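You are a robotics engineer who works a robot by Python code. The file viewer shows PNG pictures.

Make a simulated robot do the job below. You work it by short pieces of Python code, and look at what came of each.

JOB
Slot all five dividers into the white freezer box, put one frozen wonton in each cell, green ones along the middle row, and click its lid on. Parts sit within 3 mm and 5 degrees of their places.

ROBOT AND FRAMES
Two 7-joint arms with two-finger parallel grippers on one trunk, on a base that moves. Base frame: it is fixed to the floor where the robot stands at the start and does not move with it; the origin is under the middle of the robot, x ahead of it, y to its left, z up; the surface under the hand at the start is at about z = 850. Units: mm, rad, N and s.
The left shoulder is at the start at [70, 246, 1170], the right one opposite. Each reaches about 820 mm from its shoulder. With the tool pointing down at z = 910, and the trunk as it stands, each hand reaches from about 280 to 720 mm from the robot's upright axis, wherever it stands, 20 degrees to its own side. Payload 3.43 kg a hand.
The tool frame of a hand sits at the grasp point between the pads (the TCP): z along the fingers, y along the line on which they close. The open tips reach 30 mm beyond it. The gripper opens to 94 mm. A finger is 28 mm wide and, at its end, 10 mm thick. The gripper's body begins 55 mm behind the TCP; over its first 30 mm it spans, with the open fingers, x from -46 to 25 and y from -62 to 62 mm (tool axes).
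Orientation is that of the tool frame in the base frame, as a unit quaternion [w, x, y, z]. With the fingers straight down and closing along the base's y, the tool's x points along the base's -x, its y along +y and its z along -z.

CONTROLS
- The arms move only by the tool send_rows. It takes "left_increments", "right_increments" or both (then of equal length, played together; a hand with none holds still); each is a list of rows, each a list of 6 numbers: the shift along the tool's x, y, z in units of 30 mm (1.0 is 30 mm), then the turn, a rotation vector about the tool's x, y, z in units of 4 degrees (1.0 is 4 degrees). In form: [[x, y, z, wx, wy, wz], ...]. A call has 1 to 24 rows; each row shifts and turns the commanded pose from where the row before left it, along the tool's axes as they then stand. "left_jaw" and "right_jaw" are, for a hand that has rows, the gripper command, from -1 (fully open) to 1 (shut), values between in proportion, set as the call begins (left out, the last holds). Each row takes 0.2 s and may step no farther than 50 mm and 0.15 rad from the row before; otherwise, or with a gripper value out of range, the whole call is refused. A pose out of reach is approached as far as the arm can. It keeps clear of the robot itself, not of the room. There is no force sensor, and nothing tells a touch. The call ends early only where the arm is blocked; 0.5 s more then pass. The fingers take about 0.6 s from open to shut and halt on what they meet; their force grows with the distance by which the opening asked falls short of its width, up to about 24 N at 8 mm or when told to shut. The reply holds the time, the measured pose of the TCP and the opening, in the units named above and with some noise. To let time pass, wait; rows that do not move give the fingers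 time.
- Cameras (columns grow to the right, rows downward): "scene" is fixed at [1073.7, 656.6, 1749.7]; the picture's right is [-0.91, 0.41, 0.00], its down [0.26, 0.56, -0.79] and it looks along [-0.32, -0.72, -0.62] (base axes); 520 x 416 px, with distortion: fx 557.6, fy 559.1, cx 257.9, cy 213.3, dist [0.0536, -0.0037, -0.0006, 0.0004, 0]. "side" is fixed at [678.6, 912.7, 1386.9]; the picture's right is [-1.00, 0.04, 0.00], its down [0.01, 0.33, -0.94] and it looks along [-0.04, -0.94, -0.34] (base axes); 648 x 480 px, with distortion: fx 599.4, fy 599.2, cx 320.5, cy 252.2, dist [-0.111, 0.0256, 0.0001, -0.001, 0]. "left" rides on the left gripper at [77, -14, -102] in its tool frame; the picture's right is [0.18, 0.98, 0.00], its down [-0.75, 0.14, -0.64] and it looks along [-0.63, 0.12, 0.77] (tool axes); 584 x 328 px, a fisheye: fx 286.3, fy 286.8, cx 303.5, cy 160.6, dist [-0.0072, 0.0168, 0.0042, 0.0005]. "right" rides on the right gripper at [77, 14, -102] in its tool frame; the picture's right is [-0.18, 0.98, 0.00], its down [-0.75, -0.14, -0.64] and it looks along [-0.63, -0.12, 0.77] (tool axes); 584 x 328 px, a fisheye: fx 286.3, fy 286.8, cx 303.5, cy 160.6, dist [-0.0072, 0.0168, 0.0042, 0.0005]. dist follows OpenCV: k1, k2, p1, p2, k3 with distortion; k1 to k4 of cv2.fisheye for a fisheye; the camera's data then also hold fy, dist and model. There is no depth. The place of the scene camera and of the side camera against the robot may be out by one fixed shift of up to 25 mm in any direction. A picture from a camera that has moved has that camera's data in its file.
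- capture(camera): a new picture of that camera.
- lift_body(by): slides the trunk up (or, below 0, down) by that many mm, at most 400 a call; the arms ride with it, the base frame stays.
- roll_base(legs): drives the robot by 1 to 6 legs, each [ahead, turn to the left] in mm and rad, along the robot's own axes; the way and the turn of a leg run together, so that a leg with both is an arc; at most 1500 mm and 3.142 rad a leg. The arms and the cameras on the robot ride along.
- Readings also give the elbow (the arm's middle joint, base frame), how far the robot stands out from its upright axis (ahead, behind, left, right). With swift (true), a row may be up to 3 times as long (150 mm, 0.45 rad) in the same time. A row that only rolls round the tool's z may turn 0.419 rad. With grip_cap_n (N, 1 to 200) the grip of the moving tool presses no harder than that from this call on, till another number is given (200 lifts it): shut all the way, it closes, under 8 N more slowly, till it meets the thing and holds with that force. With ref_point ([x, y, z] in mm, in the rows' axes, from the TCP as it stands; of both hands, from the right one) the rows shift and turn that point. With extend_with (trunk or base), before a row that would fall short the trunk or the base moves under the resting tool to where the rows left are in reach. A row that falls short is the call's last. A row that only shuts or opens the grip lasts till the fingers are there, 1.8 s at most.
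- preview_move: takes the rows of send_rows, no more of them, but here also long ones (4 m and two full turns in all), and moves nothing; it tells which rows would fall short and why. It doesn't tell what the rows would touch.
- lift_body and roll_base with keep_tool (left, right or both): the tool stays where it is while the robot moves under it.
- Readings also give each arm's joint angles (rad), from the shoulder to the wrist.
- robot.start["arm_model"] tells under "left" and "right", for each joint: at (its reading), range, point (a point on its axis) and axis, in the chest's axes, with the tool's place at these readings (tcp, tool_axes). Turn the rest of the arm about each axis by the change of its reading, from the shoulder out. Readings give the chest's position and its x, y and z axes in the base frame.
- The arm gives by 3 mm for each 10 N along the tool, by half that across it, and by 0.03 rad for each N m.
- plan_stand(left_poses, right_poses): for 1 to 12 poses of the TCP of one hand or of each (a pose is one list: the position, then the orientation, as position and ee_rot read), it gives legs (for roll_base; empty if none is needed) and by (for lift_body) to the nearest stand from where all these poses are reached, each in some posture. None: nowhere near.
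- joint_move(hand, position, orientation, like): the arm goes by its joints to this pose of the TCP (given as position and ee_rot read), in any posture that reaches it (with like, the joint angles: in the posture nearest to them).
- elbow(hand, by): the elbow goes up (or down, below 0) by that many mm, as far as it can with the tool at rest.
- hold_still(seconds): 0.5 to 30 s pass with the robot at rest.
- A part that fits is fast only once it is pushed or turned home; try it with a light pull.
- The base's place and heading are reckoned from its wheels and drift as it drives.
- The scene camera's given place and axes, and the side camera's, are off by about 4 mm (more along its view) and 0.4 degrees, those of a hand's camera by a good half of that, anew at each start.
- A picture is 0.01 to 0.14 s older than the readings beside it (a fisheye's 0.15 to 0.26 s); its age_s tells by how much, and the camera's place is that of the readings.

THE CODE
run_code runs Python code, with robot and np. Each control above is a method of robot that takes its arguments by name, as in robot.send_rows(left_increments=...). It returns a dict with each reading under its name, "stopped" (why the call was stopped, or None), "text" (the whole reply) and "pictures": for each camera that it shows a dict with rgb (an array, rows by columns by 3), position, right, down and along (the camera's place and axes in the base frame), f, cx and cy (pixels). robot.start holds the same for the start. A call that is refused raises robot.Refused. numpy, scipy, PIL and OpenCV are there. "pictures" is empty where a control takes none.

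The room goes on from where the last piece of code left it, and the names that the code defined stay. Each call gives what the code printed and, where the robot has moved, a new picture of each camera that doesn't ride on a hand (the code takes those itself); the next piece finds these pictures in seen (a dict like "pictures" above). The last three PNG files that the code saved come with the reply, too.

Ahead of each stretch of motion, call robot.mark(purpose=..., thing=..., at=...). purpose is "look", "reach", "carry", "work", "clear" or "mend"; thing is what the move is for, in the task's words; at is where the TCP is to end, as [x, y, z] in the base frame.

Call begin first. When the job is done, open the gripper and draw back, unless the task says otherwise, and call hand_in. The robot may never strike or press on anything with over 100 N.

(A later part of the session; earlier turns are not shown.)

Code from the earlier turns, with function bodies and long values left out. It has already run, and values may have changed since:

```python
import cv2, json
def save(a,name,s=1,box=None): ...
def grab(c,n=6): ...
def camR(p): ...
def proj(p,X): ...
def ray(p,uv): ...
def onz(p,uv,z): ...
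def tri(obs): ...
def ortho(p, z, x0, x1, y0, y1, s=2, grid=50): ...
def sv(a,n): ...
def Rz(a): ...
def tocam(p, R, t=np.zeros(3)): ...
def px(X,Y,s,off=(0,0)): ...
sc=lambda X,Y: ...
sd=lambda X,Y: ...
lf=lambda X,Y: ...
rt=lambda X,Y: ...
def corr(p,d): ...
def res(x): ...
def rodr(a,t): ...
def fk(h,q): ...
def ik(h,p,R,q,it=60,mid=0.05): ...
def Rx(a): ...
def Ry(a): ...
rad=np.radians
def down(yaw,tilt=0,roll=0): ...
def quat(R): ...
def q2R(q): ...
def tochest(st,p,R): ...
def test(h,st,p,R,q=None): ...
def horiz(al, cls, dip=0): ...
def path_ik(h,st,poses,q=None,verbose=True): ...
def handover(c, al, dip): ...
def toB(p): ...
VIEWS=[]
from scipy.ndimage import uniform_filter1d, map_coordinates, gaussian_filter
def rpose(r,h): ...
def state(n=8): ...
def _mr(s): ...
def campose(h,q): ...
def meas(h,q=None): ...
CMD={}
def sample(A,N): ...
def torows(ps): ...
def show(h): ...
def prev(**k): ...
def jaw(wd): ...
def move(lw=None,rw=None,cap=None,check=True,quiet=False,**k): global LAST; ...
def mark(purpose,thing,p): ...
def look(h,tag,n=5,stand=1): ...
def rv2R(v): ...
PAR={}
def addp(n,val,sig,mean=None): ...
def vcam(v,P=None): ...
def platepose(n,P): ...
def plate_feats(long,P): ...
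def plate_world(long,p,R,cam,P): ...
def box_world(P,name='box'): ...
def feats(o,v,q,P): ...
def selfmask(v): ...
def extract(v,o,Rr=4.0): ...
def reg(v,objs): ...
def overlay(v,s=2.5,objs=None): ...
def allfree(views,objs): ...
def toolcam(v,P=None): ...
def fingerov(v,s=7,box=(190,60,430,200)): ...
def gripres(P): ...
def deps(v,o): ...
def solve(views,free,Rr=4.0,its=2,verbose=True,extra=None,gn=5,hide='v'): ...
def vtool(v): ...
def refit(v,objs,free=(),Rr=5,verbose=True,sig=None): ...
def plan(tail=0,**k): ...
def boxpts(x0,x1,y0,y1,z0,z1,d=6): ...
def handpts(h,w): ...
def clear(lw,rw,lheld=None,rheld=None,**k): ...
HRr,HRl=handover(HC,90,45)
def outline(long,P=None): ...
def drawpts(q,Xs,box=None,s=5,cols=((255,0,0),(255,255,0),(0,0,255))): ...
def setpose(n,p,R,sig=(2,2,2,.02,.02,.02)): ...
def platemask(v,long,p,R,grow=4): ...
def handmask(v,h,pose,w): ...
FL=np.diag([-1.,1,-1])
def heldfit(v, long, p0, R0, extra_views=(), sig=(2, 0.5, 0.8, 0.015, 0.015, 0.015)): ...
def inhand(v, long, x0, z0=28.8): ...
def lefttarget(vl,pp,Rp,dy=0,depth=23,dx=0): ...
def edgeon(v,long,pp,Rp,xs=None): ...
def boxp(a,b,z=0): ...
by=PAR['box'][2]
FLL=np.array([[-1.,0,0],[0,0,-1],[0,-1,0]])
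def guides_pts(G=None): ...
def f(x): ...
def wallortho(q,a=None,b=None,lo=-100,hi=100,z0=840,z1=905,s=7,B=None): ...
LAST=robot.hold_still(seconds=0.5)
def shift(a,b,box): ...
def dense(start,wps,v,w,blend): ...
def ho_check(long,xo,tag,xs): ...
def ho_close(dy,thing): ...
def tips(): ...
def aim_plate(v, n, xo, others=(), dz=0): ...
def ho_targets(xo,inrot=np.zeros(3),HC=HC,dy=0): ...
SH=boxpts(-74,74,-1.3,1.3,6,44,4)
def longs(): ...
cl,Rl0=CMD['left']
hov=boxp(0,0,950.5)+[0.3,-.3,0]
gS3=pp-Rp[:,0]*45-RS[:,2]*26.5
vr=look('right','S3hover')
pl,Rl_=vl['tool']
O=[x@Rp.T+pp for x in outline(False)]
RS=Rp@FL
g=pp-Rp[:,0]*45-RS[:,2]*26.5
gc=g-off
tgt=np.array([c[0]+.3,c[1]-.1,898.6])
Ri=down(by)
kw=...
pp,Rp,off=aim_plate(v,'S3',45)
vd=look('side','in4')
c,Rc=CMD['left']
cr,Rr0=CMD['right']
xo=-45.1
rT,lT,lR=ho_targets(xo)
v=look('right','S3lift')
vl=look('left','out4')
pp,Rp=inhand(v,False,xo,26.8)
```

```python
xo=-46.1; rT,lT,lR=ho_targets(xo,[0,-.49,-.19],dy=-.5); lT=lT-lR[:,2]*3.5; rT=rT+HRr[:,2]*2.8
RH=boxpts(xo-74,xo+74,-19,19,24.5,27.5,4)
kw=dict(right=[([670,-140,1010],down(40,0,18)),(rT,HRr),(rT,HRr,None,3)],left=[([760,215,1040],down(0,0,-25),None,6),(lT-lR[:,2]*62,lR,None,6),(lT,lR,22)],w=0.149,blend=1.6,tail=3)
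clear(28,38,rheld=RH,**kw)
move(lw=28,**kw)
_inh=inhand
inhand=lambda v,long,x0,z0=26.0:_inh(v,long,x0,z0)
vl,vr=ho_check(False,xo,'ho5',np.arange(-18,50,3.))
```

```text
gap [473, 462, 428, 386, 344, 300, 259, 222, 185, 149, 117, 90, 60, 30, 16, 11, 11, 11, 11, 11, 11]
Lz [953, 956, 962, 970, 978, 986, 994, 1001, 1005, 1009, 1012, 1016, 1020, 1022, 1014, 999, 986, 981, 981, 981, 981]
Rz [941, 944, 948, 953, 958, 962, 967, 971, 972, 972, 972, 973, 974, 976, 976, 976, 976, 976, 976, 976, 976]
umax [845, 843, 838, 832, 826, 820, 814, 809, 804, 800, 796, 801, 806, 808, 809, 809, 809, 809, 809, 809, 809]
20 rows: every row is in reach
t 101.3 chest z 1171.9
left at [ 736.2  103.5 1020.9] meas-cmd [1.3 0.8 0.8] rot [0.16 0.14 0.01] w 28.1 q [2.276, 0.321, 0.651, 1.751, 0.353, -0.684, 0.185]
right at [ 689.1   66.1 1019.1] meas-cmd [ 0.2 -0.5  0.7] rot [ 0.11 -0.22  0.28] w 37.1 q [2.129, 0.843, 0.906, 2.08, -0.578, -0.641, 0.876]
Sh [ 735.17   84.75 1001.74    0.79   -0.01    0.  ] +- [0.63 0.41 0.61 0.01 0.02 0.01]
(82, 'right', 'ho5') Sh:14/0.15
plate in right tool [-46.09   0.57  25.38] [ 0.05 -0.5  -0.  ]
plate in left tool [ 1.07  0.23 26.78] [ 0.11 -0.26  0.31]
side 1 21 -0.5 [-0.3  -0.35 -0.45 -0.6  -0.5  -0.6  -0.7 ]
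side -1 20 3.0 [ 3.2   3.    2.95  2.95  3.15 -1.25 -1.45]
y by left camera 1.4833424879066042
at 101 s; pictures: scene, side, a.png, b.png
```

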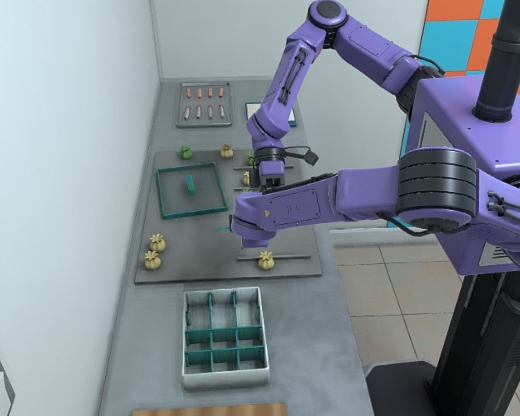

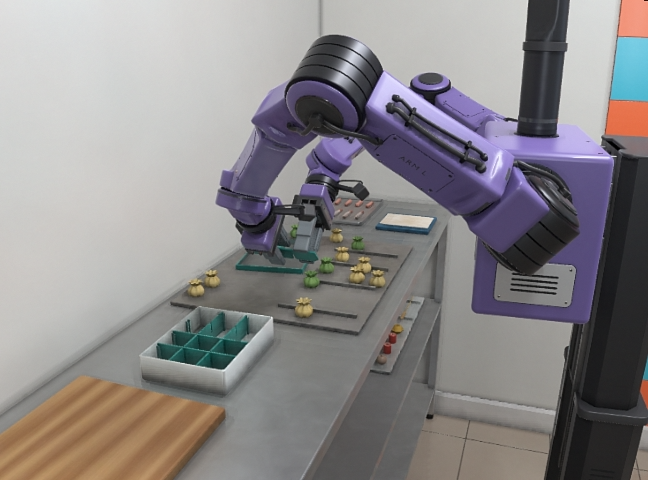

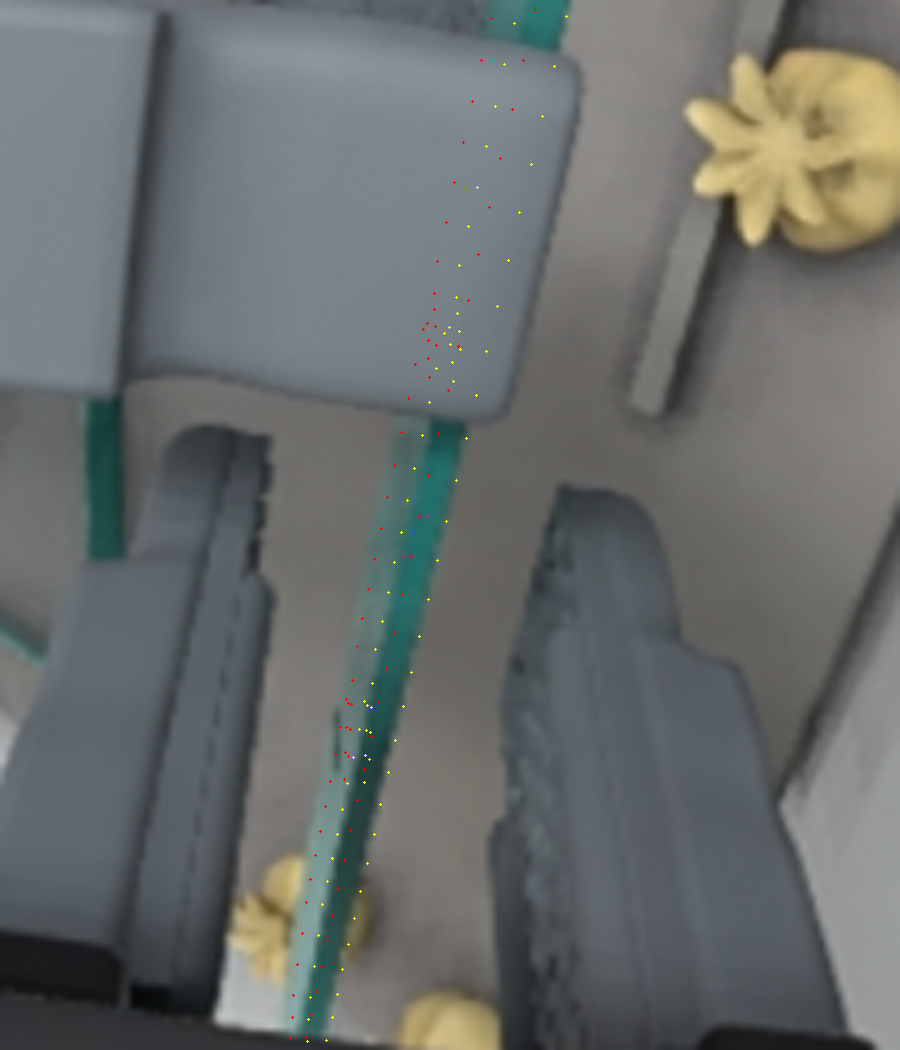

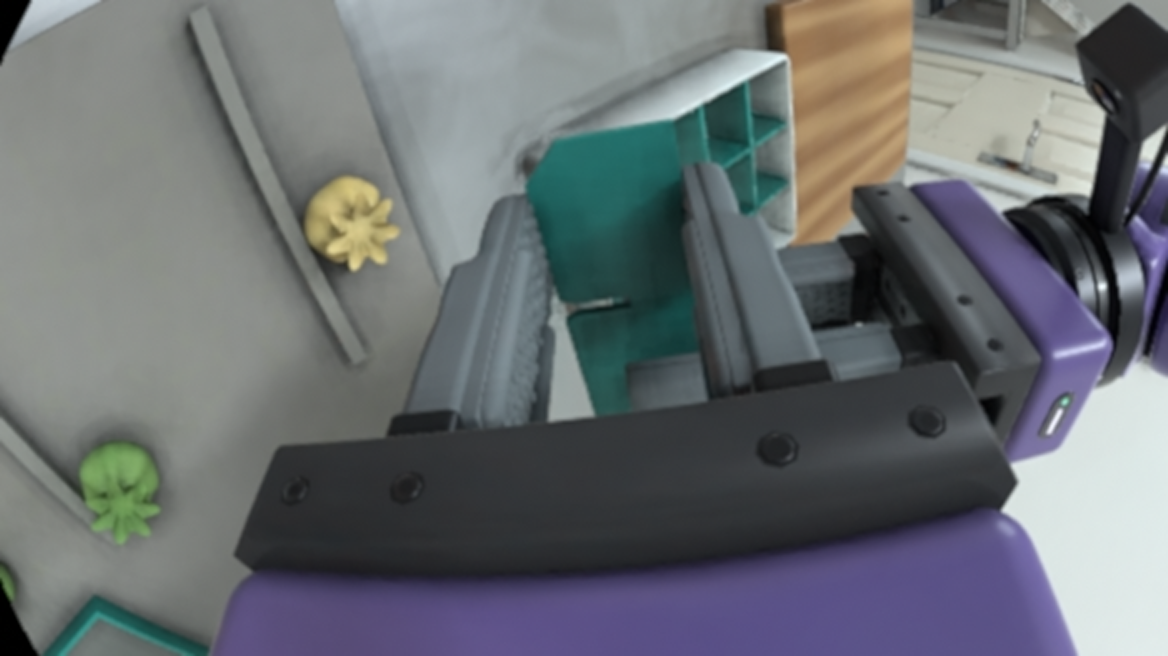

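```python
ho_close(-0.4,'short divider')
def viewortho(q,P,half=32,s=8):
    # picture of the vertical plane through P facing the camera
    d=np.array(P[:2])-q['position'][:2]; d/=np.linalg.norm(d); e=np.array([d[1],-d[0],0])
    ts=np.arange(-half,half,1/s); zs=np.arange(915,848,-1/s); T,Z=np.meshgrid(ts,zs)
    X=np.r_[P[:2],0]+T.reshape(-1,1)*e+np.c_[np.zeros((T.size,2)),Z.ravel()]; uv=proj(q,X).astype(np.float32)
    im=cv2.remap(q['rgb'],uv[:,0].reshape(T.shape),uv[:,1].reshape(T.shape),cv2.INTER_CUBIC)
    for z in range(850,915,10):
        cv2.putText(im,str(z),(2,int((915-z)*s)+4),0,.4,(255,0,0),1)
        for t in range(-20,21,10): cv2.circle(im,(int((t+half)*s),int((915-z)*s)),2,(255,0,0),-1)
    return im
def colmask(rgb,col):
    a=rgb.astype(np.float32); R,G,B=a[...,0],a[...,1],a[...,2]; s=R+G+B+30
    if col=='Y': return np.clip((((R+G)/2-B)/s-.03)/.045,0,1)*np.clip(((R-G)/s+.015)/.015,0,1)*np.clip((.075-(R-G)/s)/.015,0,1)
    return np.clip(((G-B)/s-.04)/.06,0,1)*np.clip(((G-R)/s-.01)/.02,0,1)
WP={'Y1':(700,50),'Y2':(960,30),'Y3':(955,-28),'G1':(738,-95),'Y4':(595,-150),'Y5':(648,-157),'Y6':(648,-225),'G2':(733,-192),'Y7':(720,-277),'G3':(706,-372),'Y8':(781,-418),'G4':(900,-418)}
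sv(np.hstack([viewortho(vcam(VIEWS[1]),np.array(WP[k])) for k in ['Y1','G1','Y2']]),'a.png')
sv(np.hstack([viewortho(vcam(VIEWS[12]),np.array(WP['G2'])),viewortho(vcam(VIEWS[41]),np.array(WP['Y7'])),viewortho(vcam(VIEWS[52]),np.array(WP['G1']))]),'b.png')
save(np.hstack([VIEWS[82]['p']['rgb'][80:145,145:210],VIEWS[77]['p']['rgb'][125:190,115:180],VIEWS[67]['p']['rgb'][95:160,465:530]]),'c.png',8)
```

```text
t 102.0 chest z 1171.9
left at [ 735.8  103.4 1020.5] meas-cmd [0.9 1.1 0.1] rot [ 0.15  0.07 -0.07] w 1.9 q [2.274, 0.319, 0.653, 1.749, 0.351, -0.686, 0.183]
t 102.6 chest z 1171.9
right at [ 689.4   66.7 1019.1] meas-cmd [0.5 0.  0.7] rot [ 0.24 -0.13  0.21] w 54.3 q [2.128, 0.843, 0.908, 2.079, -0.576, -0.641, 0.876]
at 103 s; pictures: scene, side, a.png, b.png, c.png
```

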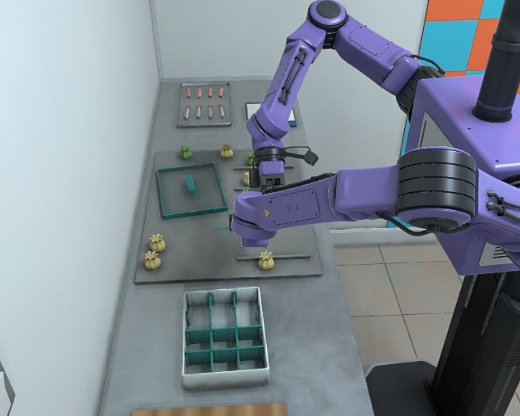

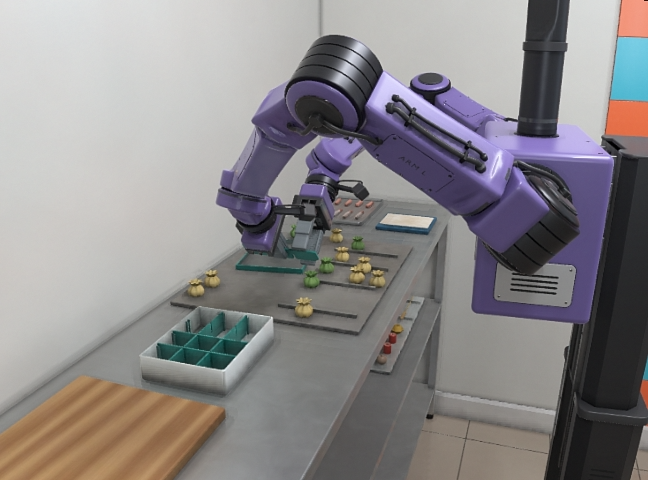

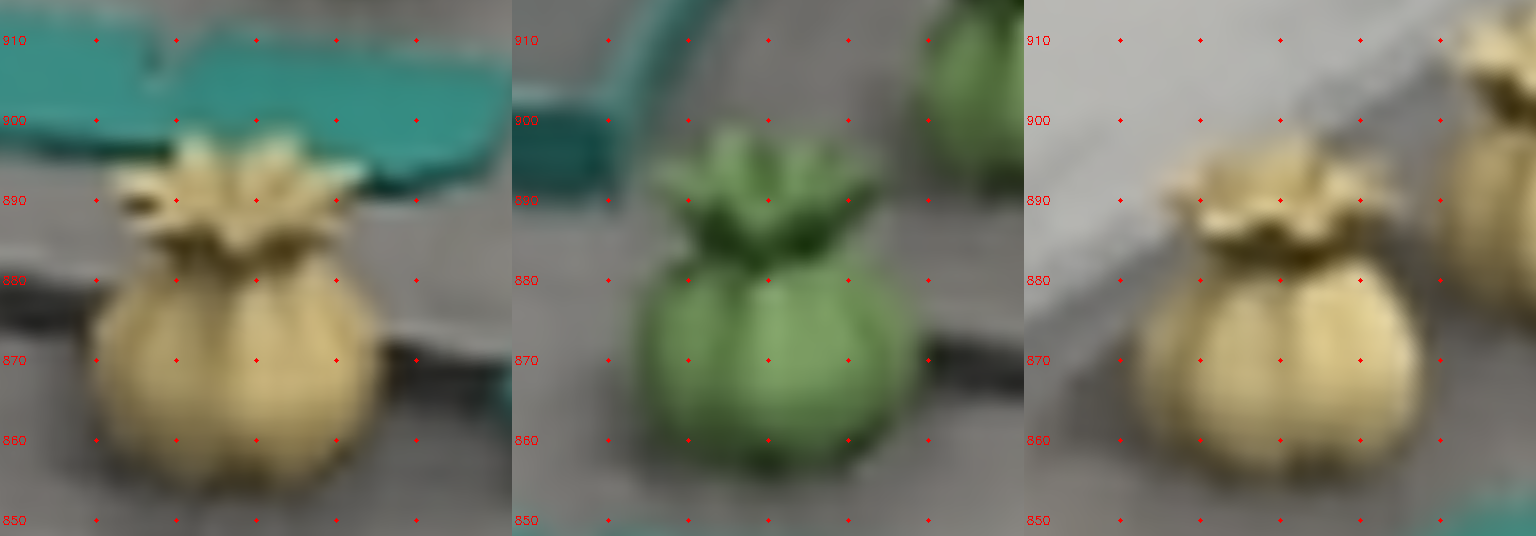

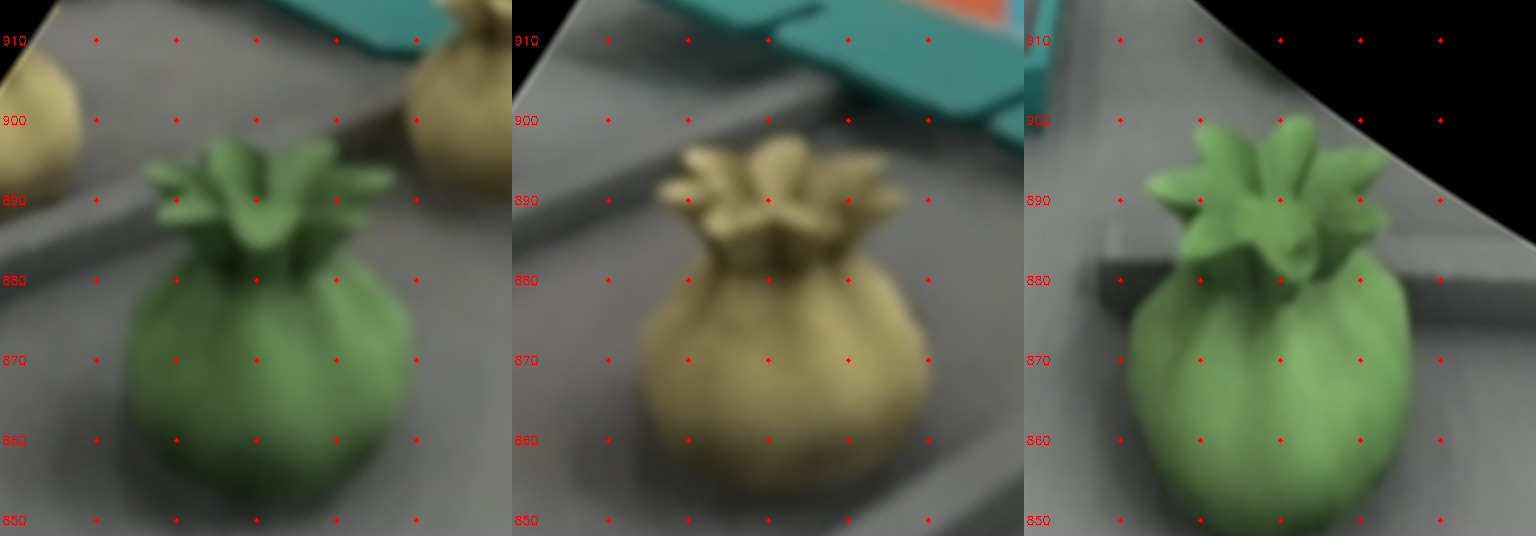

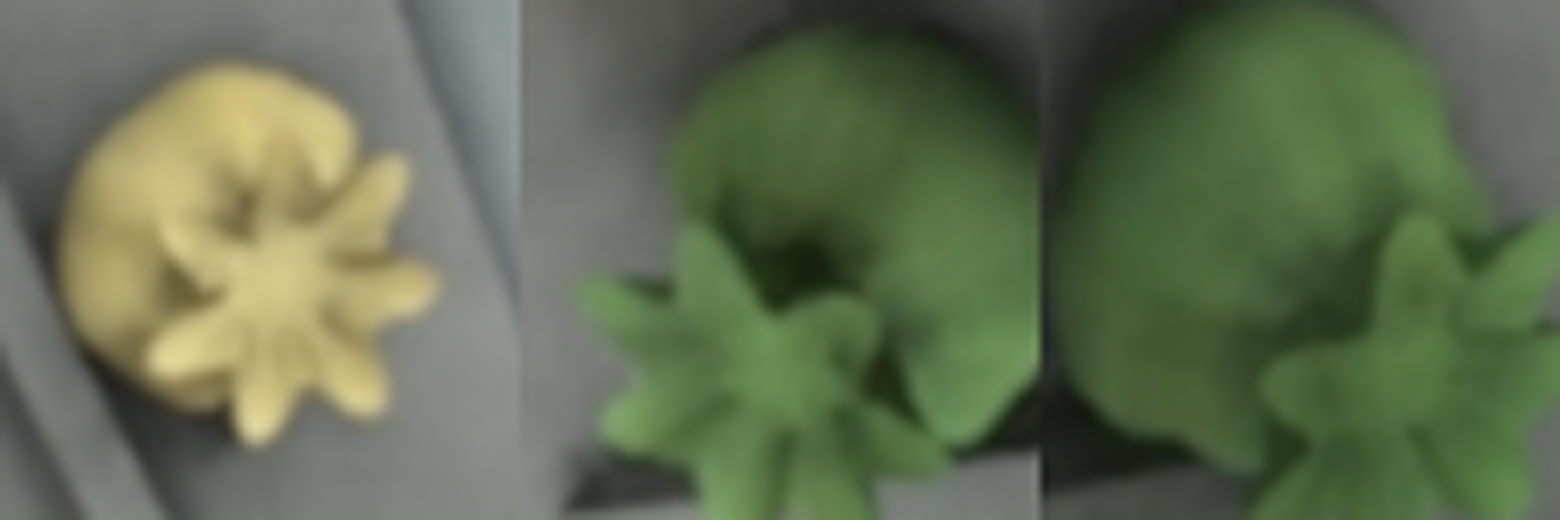

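```python
addp('wd',[18,12.5,10.5],[1,1.5,1.5])   # body radius, half height, centre height
for k,p_ in WP.items(): addp('W'+k,[p_[0],p_[1],860.1],[15,15,.05])
def wfeats(c,q,P,axis=np.array([0,0,1.])):
    a,b,h=P['wd']; ctr=c+axis*h; S=a*np.eye(3)+(b-a)*np.outer(axis,axis); Si=np.linalg.inv(S)
    e=Si@(q['position']-ctr); D=np.linalg.norm(e); e/=D; x=np.cross(axis,e); x/=np.linalg.norm(x); y=np.cross(e,x)
    th=rad(np.linspace(-205,25,24)); U=e/D+np.sqrt(1-1/D**2)*(np.cos(th)[:,None]*x+np.sin(th)[:,None]*y)
    N=U@Si; N/=np.linalg.norm(N,axis=1)[:,None]; X=ctr+U@S; T=(-np.sin(th)[:,None]*x+np.cos(th)[:,None]*y)@S; T/=np.linalg.norm(T,axis=1)[:,None]
    return X,T,N,np.full(len(X),3)
_feats=feats
def feats(o,v,q,P):
    if o[0]=='W': return wfeats(P[o][:3],q,P)
    return _feats(o,v,q,P)
_extract=extract
def extract(v,o,Rr=4.0):
    if o[0]!='W': return _extract(v,o,Rr)
    q=vcam(v); X,T,N,K=feats(o,v,q,PAR)
    if (X[0]-q['position'])@q['along']<=0: return np.zeros((0,5))
    if 'chr' not in v:
        im=v['p']['rgb'].astype(np.float32); v['chr']=((im[...,0]+im[...,1])/2-im[...,2])/(im.sum(2)+60); v['sm']=selfmask(v)
    ch=v['chr']; m=v['sm']|v['mask'] if 'mask' in v else v['sm']; Hh,Ww=m.shape
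    uv=proj(q,X); t=proj(q,X+T*.5)-uv; n=np.c_[-t[:,1],t[:,0]]; n/=np.linalg.norm(n,axis=1)[:,None]+1e-9
    n*=np.sign(((proj(q,X+N*.5)-uv)*n).sum(1))[:,None]; ss=np.arange(-Rr-3,Rr+3.01,.1); out=[]
    for i in range(len(X)):
        pts=uv[i]+ss[:,None]*n[i]; core=pts[np.abs(ss)<=3]
        if pts[:,0].min()<1 or pts[:,1].min()<1 or pts[:,0].max()>Ww-2 or pts[:,1].max()>Hh-2: continue
        if m[core[:,1].round().astype(int),core[:,0].round().astype(int)].any(): continue
        f=gaussian_filter(np.clip(map_coordinates(ch,pts.T[::-1],order=1),-.01,.11),5); g=np.roll(f,12)-np.roll(f,-12); g[np.abs(ss)>Rr]=-9; j=g.argmax()
        if g[j]<.035 or abs(ss[j])>Rr-.15: continue
        out.append((i,*(uv[i]+ss[j]*n[i]),*n[i]))
    return np.array(out).reshape(-1,5)
_deps=deps
def deps(v,o): return _deps(v,o)|({'wd'} if o[0]=='W' else set())
WN=['W'+k for k in WP]
WV=[]
for i in (0,1,2,3,4,5,6,7,8,11,12,15,21,23,28,41,49,52,64,67,74,77):
    x=dict(VIEWS[i]); x['objs']=WN; WV.append(x)
solve(WV,WN,Rr=7,its=1,verbose=False); solve(WV,WN+['wd'],Rr=3.5,its=2,verbose=False)
print(PAR['wd']); 
for n in WN: print(n,PAR[n])
sv(overlay(WV[3]),'a.png'); sv(overlay(WV[18]),'b.png'); sv(overlay(WV[20]),'c.png')
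```

```text
[18.42 12.44  9.33]
WY1 [701.06  52.43 860.1 ]
WY2 [958.48  31.89 860.09]
WY3 [950.56 -26.12 860.1 ]
WG1 [738.06 -96.3  860.08]
WY4 [ 596.76 -144.72  860.1 ]
WY5 [ 647.97 -153.7   860.09]
WY6 [ 647.54 -221.19  860.11]
WG2 [ 732.18 -190.52  860.13]
WY7 [ 718.45 -275.75  860.08]
WG3 [ 704.81 -372.89  860.11]
WY8 [ 778.57 -420.05  860.1 ]
WG4 [ 896.45 -423.25  860.11]
at 103 s; pictures: a.png, b.png, c.png
```

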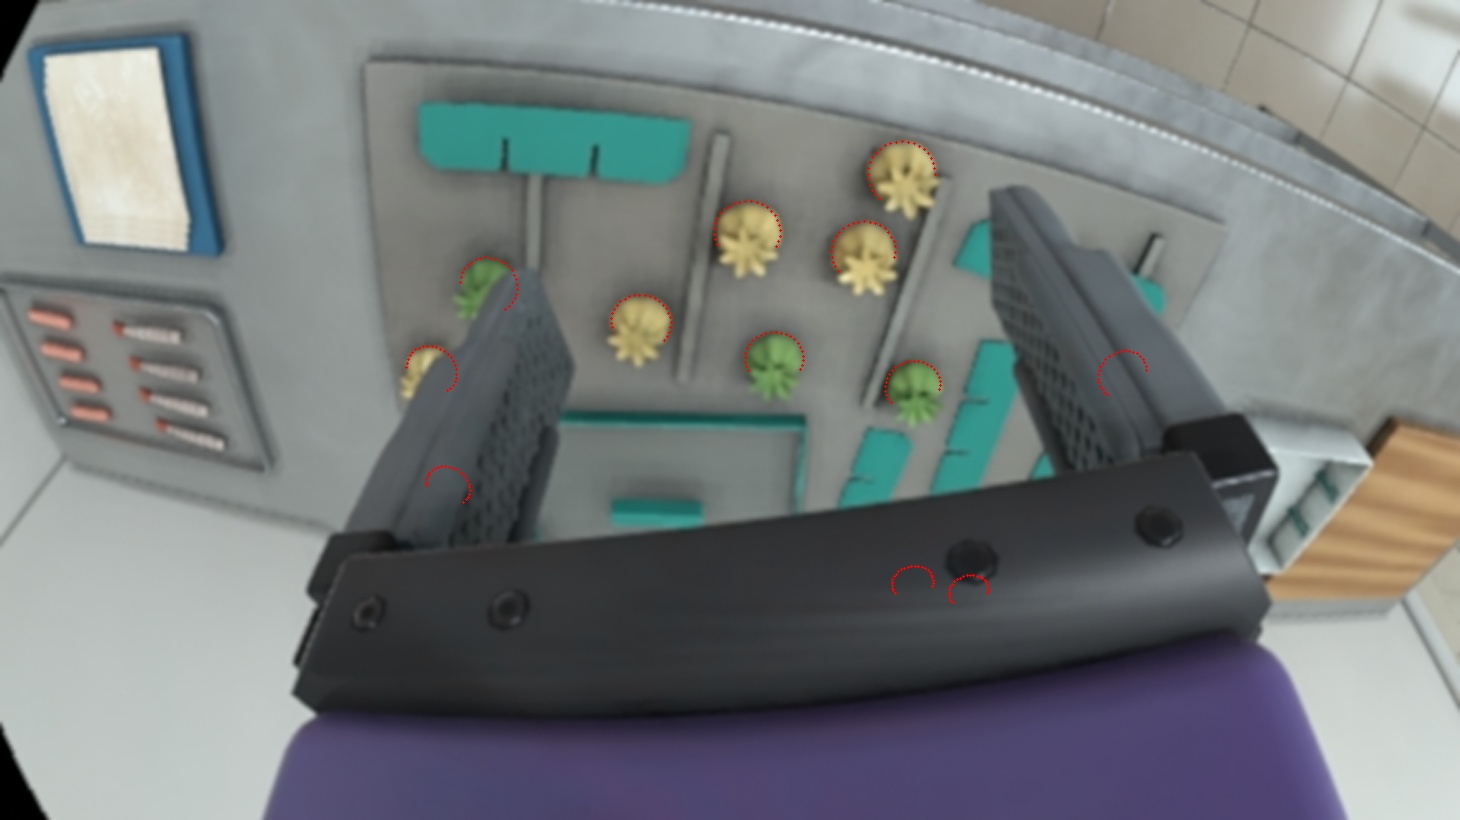

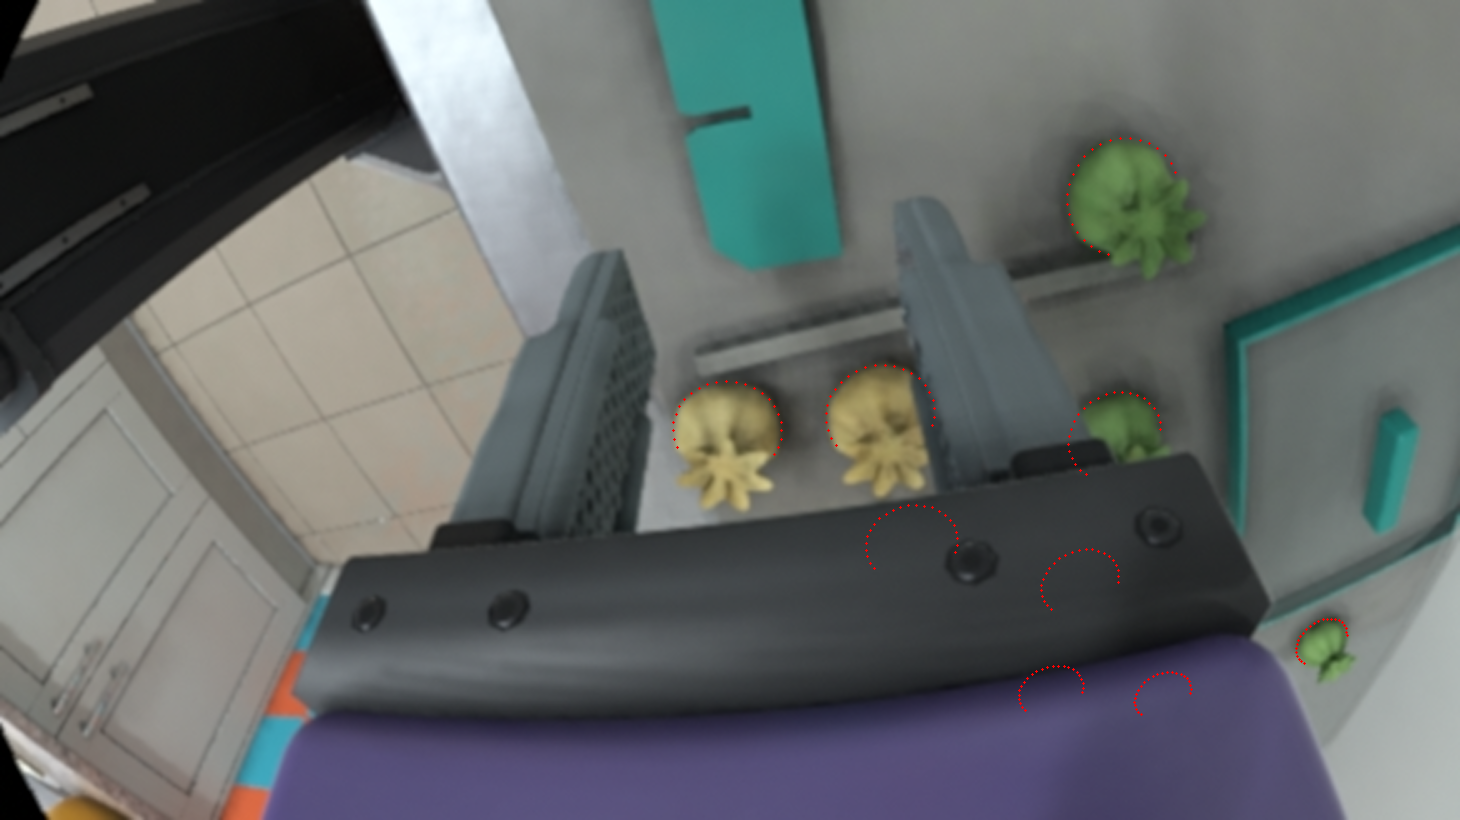

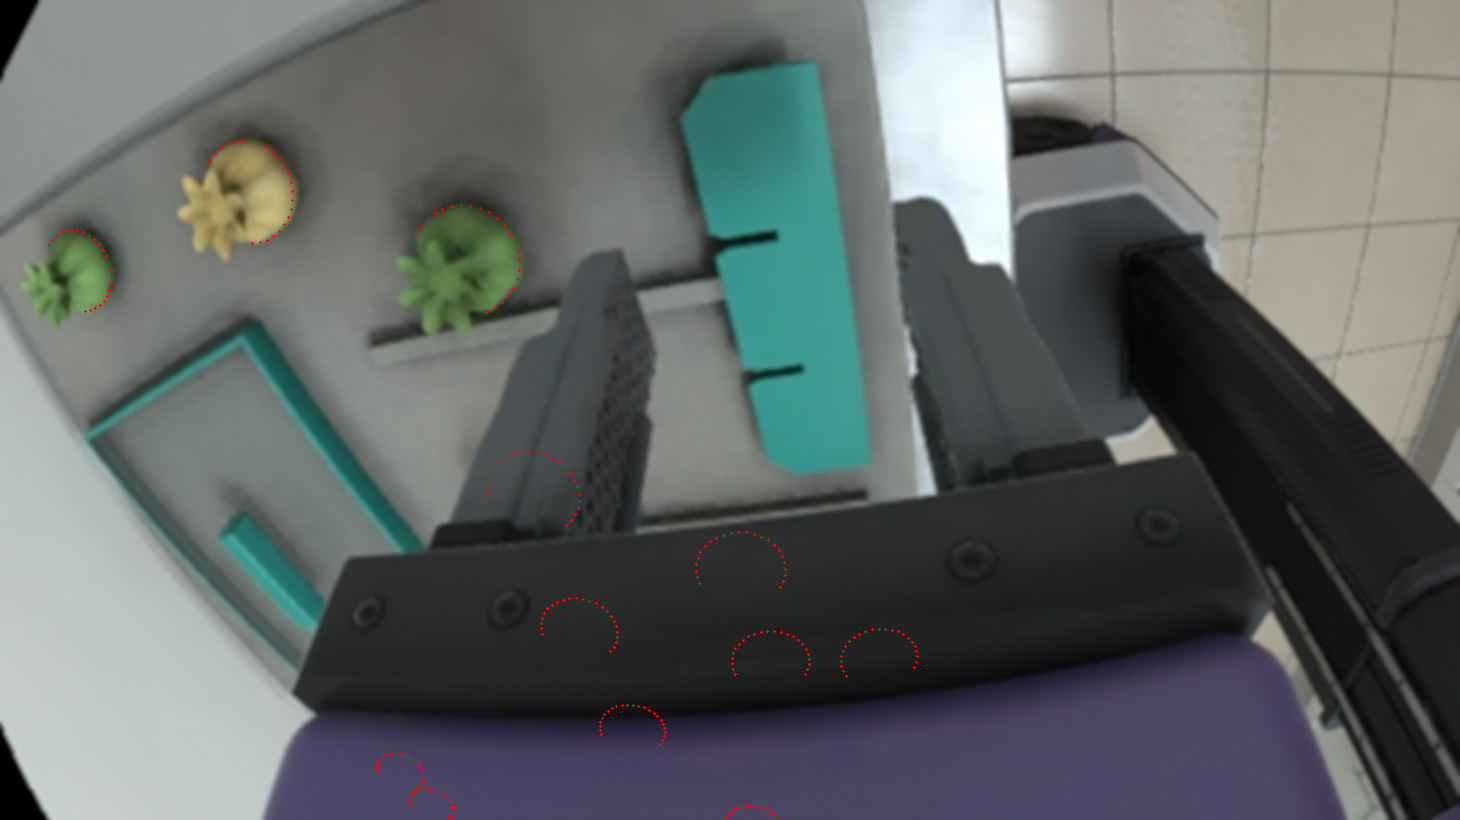

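```python
cr,Rr0=CMD['right']; cl,Rl0=CMD['left']
hov=boxp(0,-50,951.5)+[0.5,-.5,0]
w4=PAR['WY4']
kw=dict(right=[(cr-Rr0[:,2]*40,Rr0,22),([640,-70,1020],down(0,0,15)),([w4[0]+.5,w4[1]+.5,950],down(by))],
        left=[(cl,Rl0,None,1.0),([755,145,1030],down(0,0,-33)),([795,198,990],down(by,0,-4)),(hov+[0,0,10],down(by)),(hov,down(by),5)],w=0.149,blend=1.2,tail=3)
clear(3,54,lheld=SH,**kw); ok=prev(**kw)
# reach checks (nothing moves)
prev(right=kw['right']+[([w4[0],w4[1],911],down(by)),([w4[0],w4[1],955],down(by)),(boxp(-50,-75,955),down(by)),(boxp(-50,-75,908),down(by))],v=150,w=.4)
if ok:
    mark('carry','short divider',hov)
    move(**kw)
    vl=look('left','hov5'); vr=look('right','Y4hover'); vd=look('side','hov5'); reg(vl,['box']); reg(vd,[])
    pl,Rl_=vl['tool']; pp=pl+Rl_@[0.7,0,26.8]; Rp=Rl_@FLL
    O=[x@Rp.T+pp for x in outline(False)]
    reg(vr,WN)
    sv(drawpts(vcam(vl),[np.vstack([tips(),longs()]),np.vstack(O)],(180,0,530,210),4.2),'a.png'); sv(overlay(vr),'b.png'); sv(drawpts(vcam(vd),O,(155,260,275,350),9),'c.png')
```

```text
gap [7, 7, 22, 59, 104, 139, 171, 203, 225, 247, 255, 255, 255, 255]
Lz [988, 988, 989, 990, 979, 966, 953, 931, 914, 909, 907, 907, 907, 907]
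Rz [970, 975, 989, 996, 991, 986, 982, 970, 948, 928, 920, 920, 920, 920]
umax [809, 809, 814, 827, 839, 851, 862, 873, 877, 877, 877, 877, 877, 877]
13 rows: every row is in reach
10 rows: right hand would fall short: row 8, 9, 10 (row 8: the arm would meet the other arm; short by 31.0 mm and 0.0 rad; the last pose is in reach with the trunk moved by -350.0 mm; with extend_with the robot looks for a place from which the rows are in reach)
13 rows: every row is in reach
t 105.3 chest z 1169.2
left at [804.1 208.1 951.6] meas-cmd [1.1 1.4 0.1] rot [-0.15 -0.17  0.15] w 1.9 q [2.271, -0.188, 0.26, 1.375, 0.175, -1.033, 0.611]
right at [ 596.4 -143.9  951.4] meas-cmd [-0.9  0.3  1.4] rot [-0.07 -0.25  0.12] w 54.3 q [2.719, 1.038, 0.262, 2.461, -1.065, -1.258, 1.422]
at 105 s; pictures: scene, side, a.png, b.png, c.png
```

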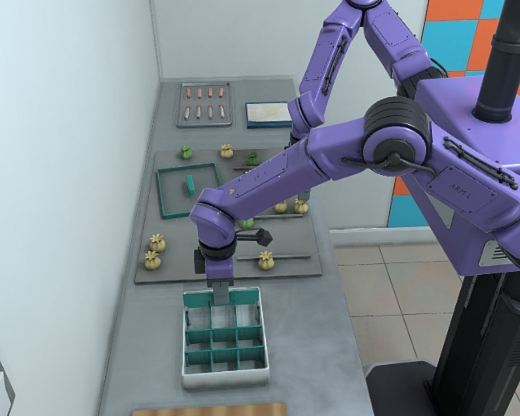

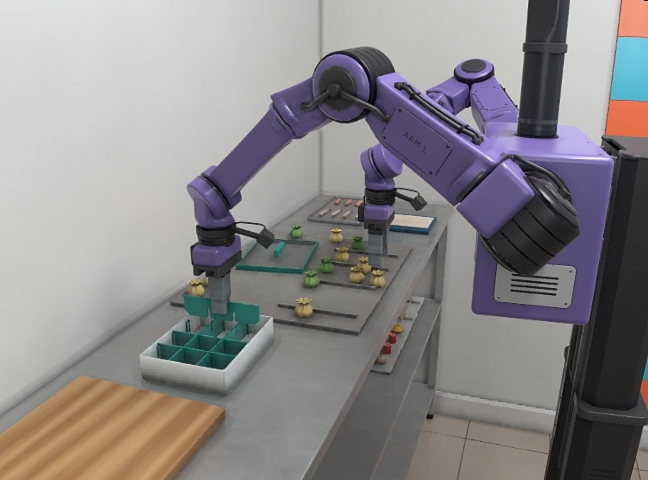

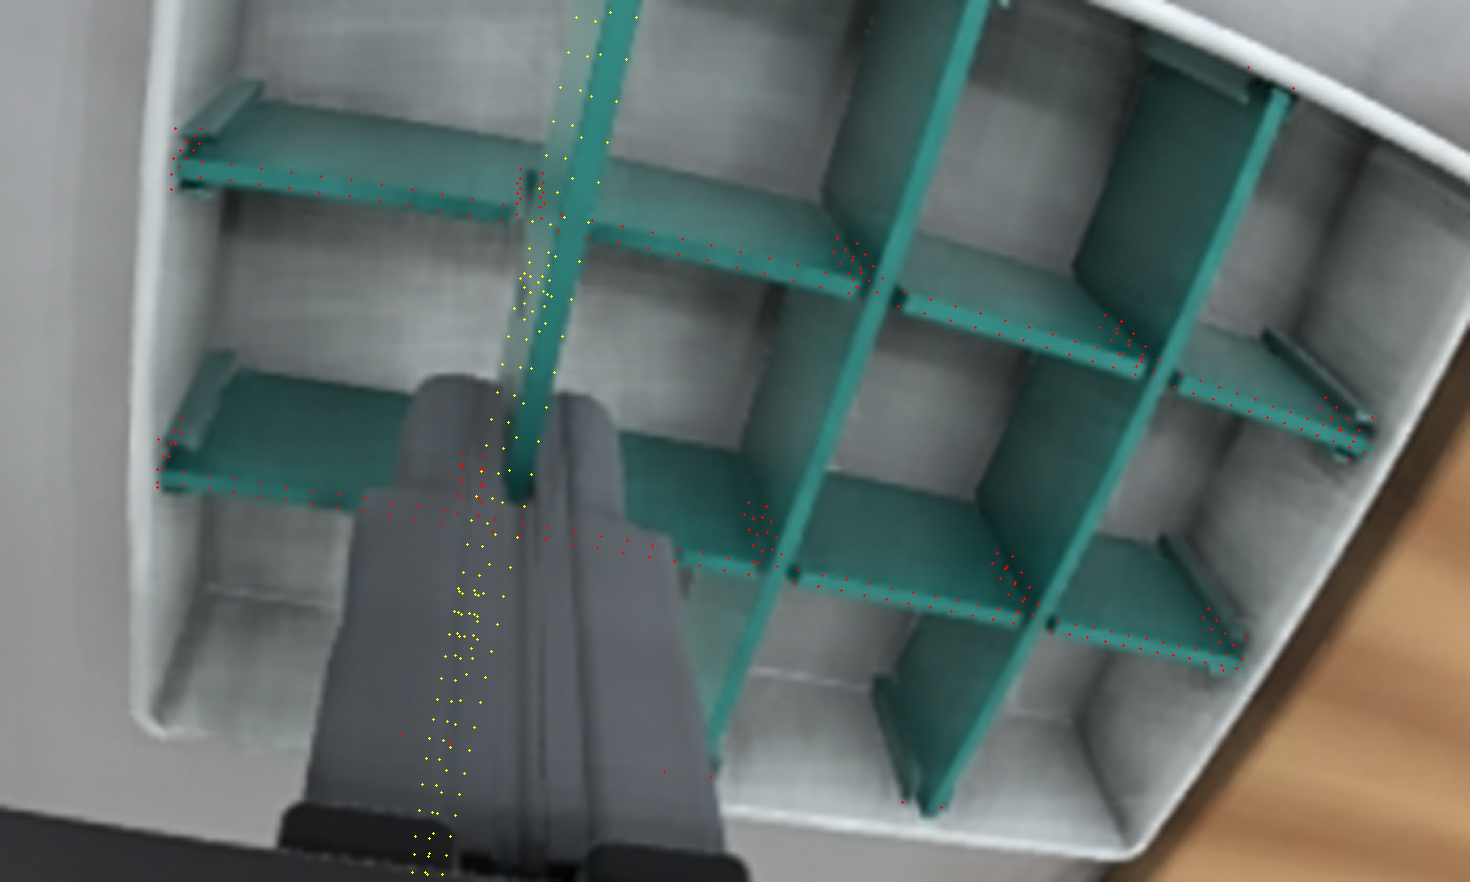

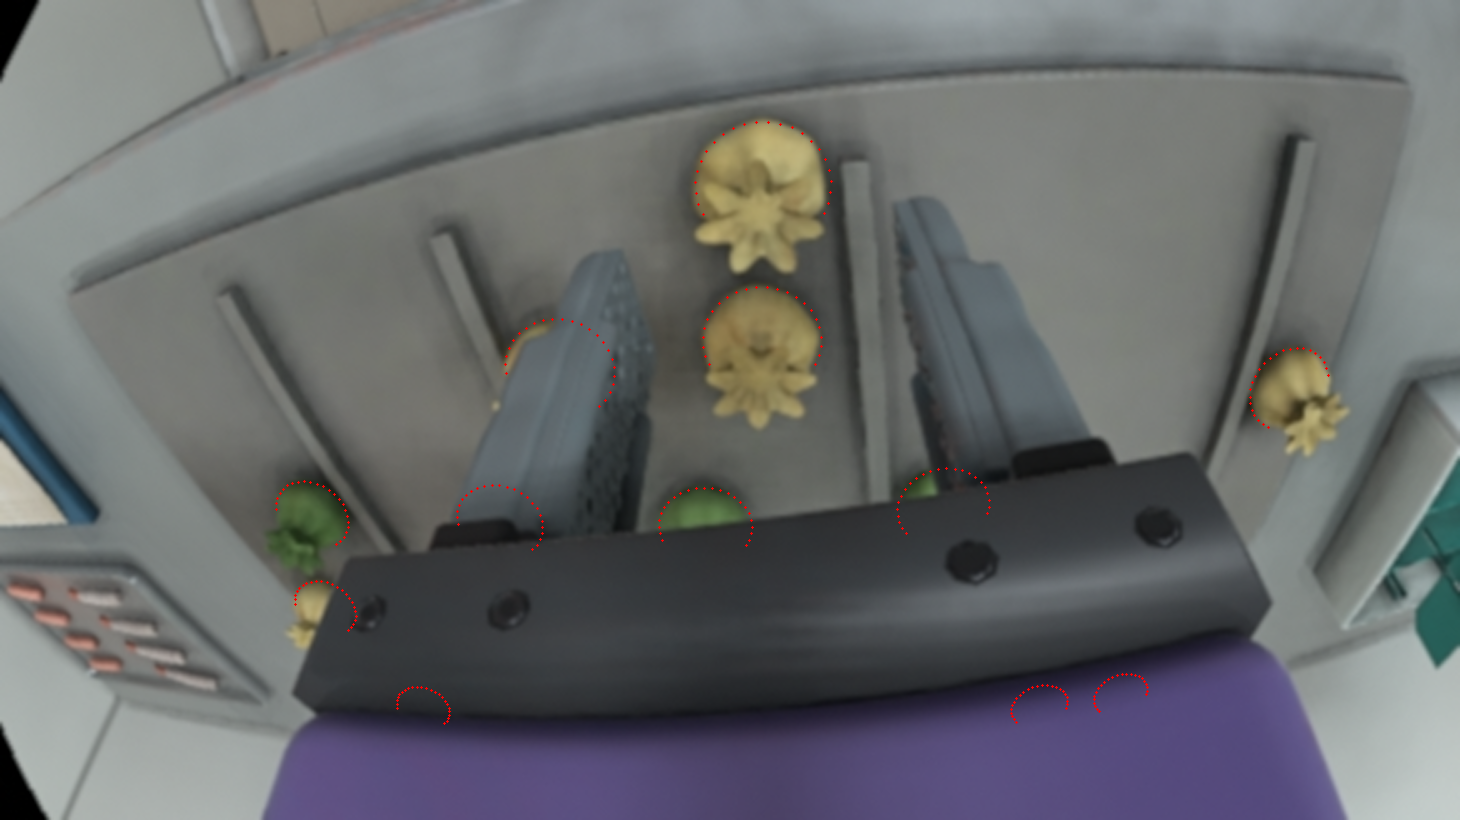

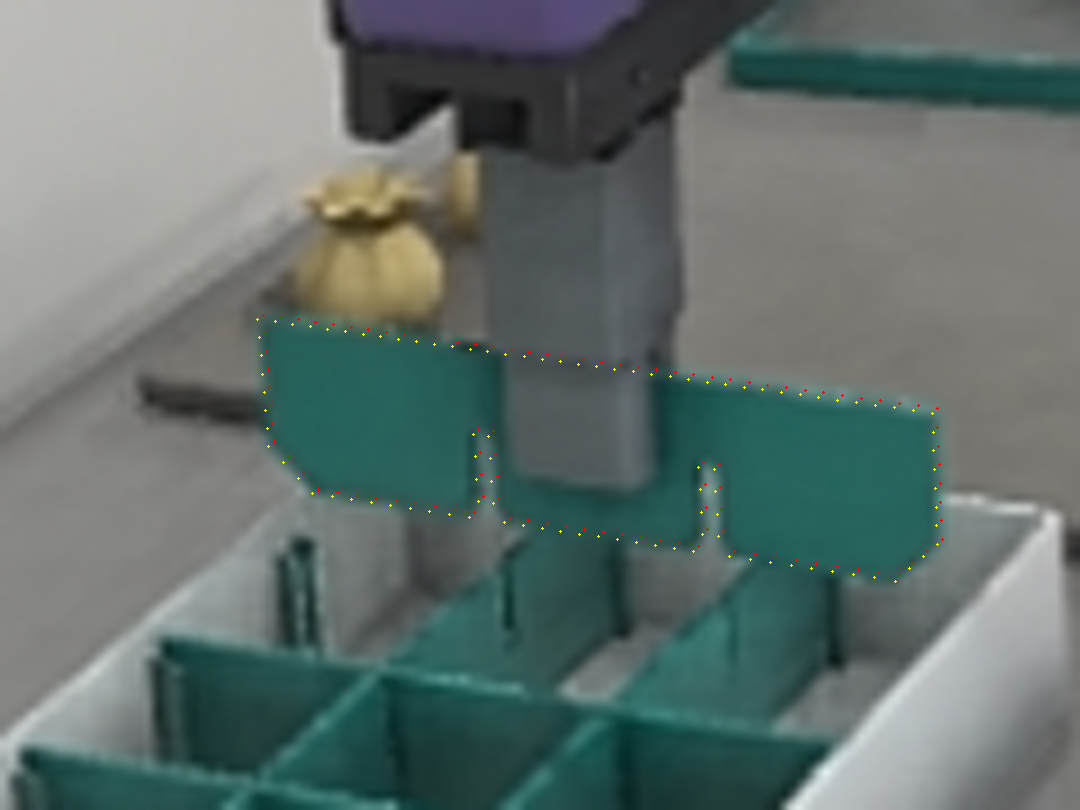

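```python
def aimw(v,k,verbose=True):
    # wonton k as seen in this view, in the commanded frame of the hand
    reg(v,['W'+k]); addp('Wt',PAR['W'+k],[10,10,.05]); x=dict(v); x['objs']=['Wt']
    obs=solve([x],['Wt'],Rr=8,its=2,verbose=False); n=len(obs[0][2]) if obs else 0
    p,R=vtool(v); rel=PAR['Wt']-p
    if verbose: print(k,'seen',PAR['Wt'].round(1),'moved',(PAR['Wt']-PAR['W'+k])[:2].round(1),'pts',n,'rel',rel.round(1))
    return v['cmd'][0][:2]+rel[:2],n,x
g,n,_=aimw(vr,'Y4')
c,Rc=CMD['left']; tgt=np.array([c[0]-.5,c[1]-.6,899.6]); Ri=down(by)
kw=dict(left=[(np.r_[tgt[:2],945],Ri,5),(tgt+[0,0,8],Ri,8),(tgt,Ri,5)],right=[(np.r_[g,935],down(by),10),(np.r_[g,911.0],down(by),8)],blend=1.0,tail=2)
mark('work','short divider',tgt)
move(rw=42,**kw)
vl=look('left','in5'); refit(vl,['box'],sig=[1.5,1.5,1.5,.1,.1,.15])
v=look('right','Y4down'); g,n,x=aimw(v,'Y4')
vd=look('side','in5')
save(vl['p']['rgb'],'a.png',2); sv(overlay(x,2.5),'b.png'); save(vd['p']['rgb'],'c.png',5,(130,230,410,400))
```

```text
Y4 seen [ 595.9 -145.3  860.1] moved [-0.8 -0.6] pts 24 rel [ -0.4  -1.4 -91.3]
11 rows: every row is in reach
t 108.1 chest z 1169.8
left at [802.5 206.6 904.1] meas-cmd [0.  0.6 4.5] rot [-0.03  0.31  0.15] w 1.9 q [2.155, -0.215, 0.232, 1.333, 0.148, -0.955, 0.59]
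right at [ 595.9 -146.2  913.3] meas-cmd [-0.9 -0.6  2.3] rot [ 0.02 -0.28  0.12] w 42.1 q [2.564, 1.025, 0.265, 2.436, -1.23, -1.157, 1.447]
v86 [ 2.01  1.28 -1.37 -0.01 -0.01 -0.1 ] +- [0.19 0.14 0.22 0.1  0.09 0.1 ]
(86, 'left', 'in5') box:36/0.08
true-cmd [2.03 1.83 3.08] [-0.03  0.3   0.05]
Y4 seen [ 596.6 -144.9  860.1] moved [-0.2 -0.2] pts 21 rel [  0.7   1.3 -53.2]
at 108 s; pictures: scene, side, a.png, b.png, c.png
```

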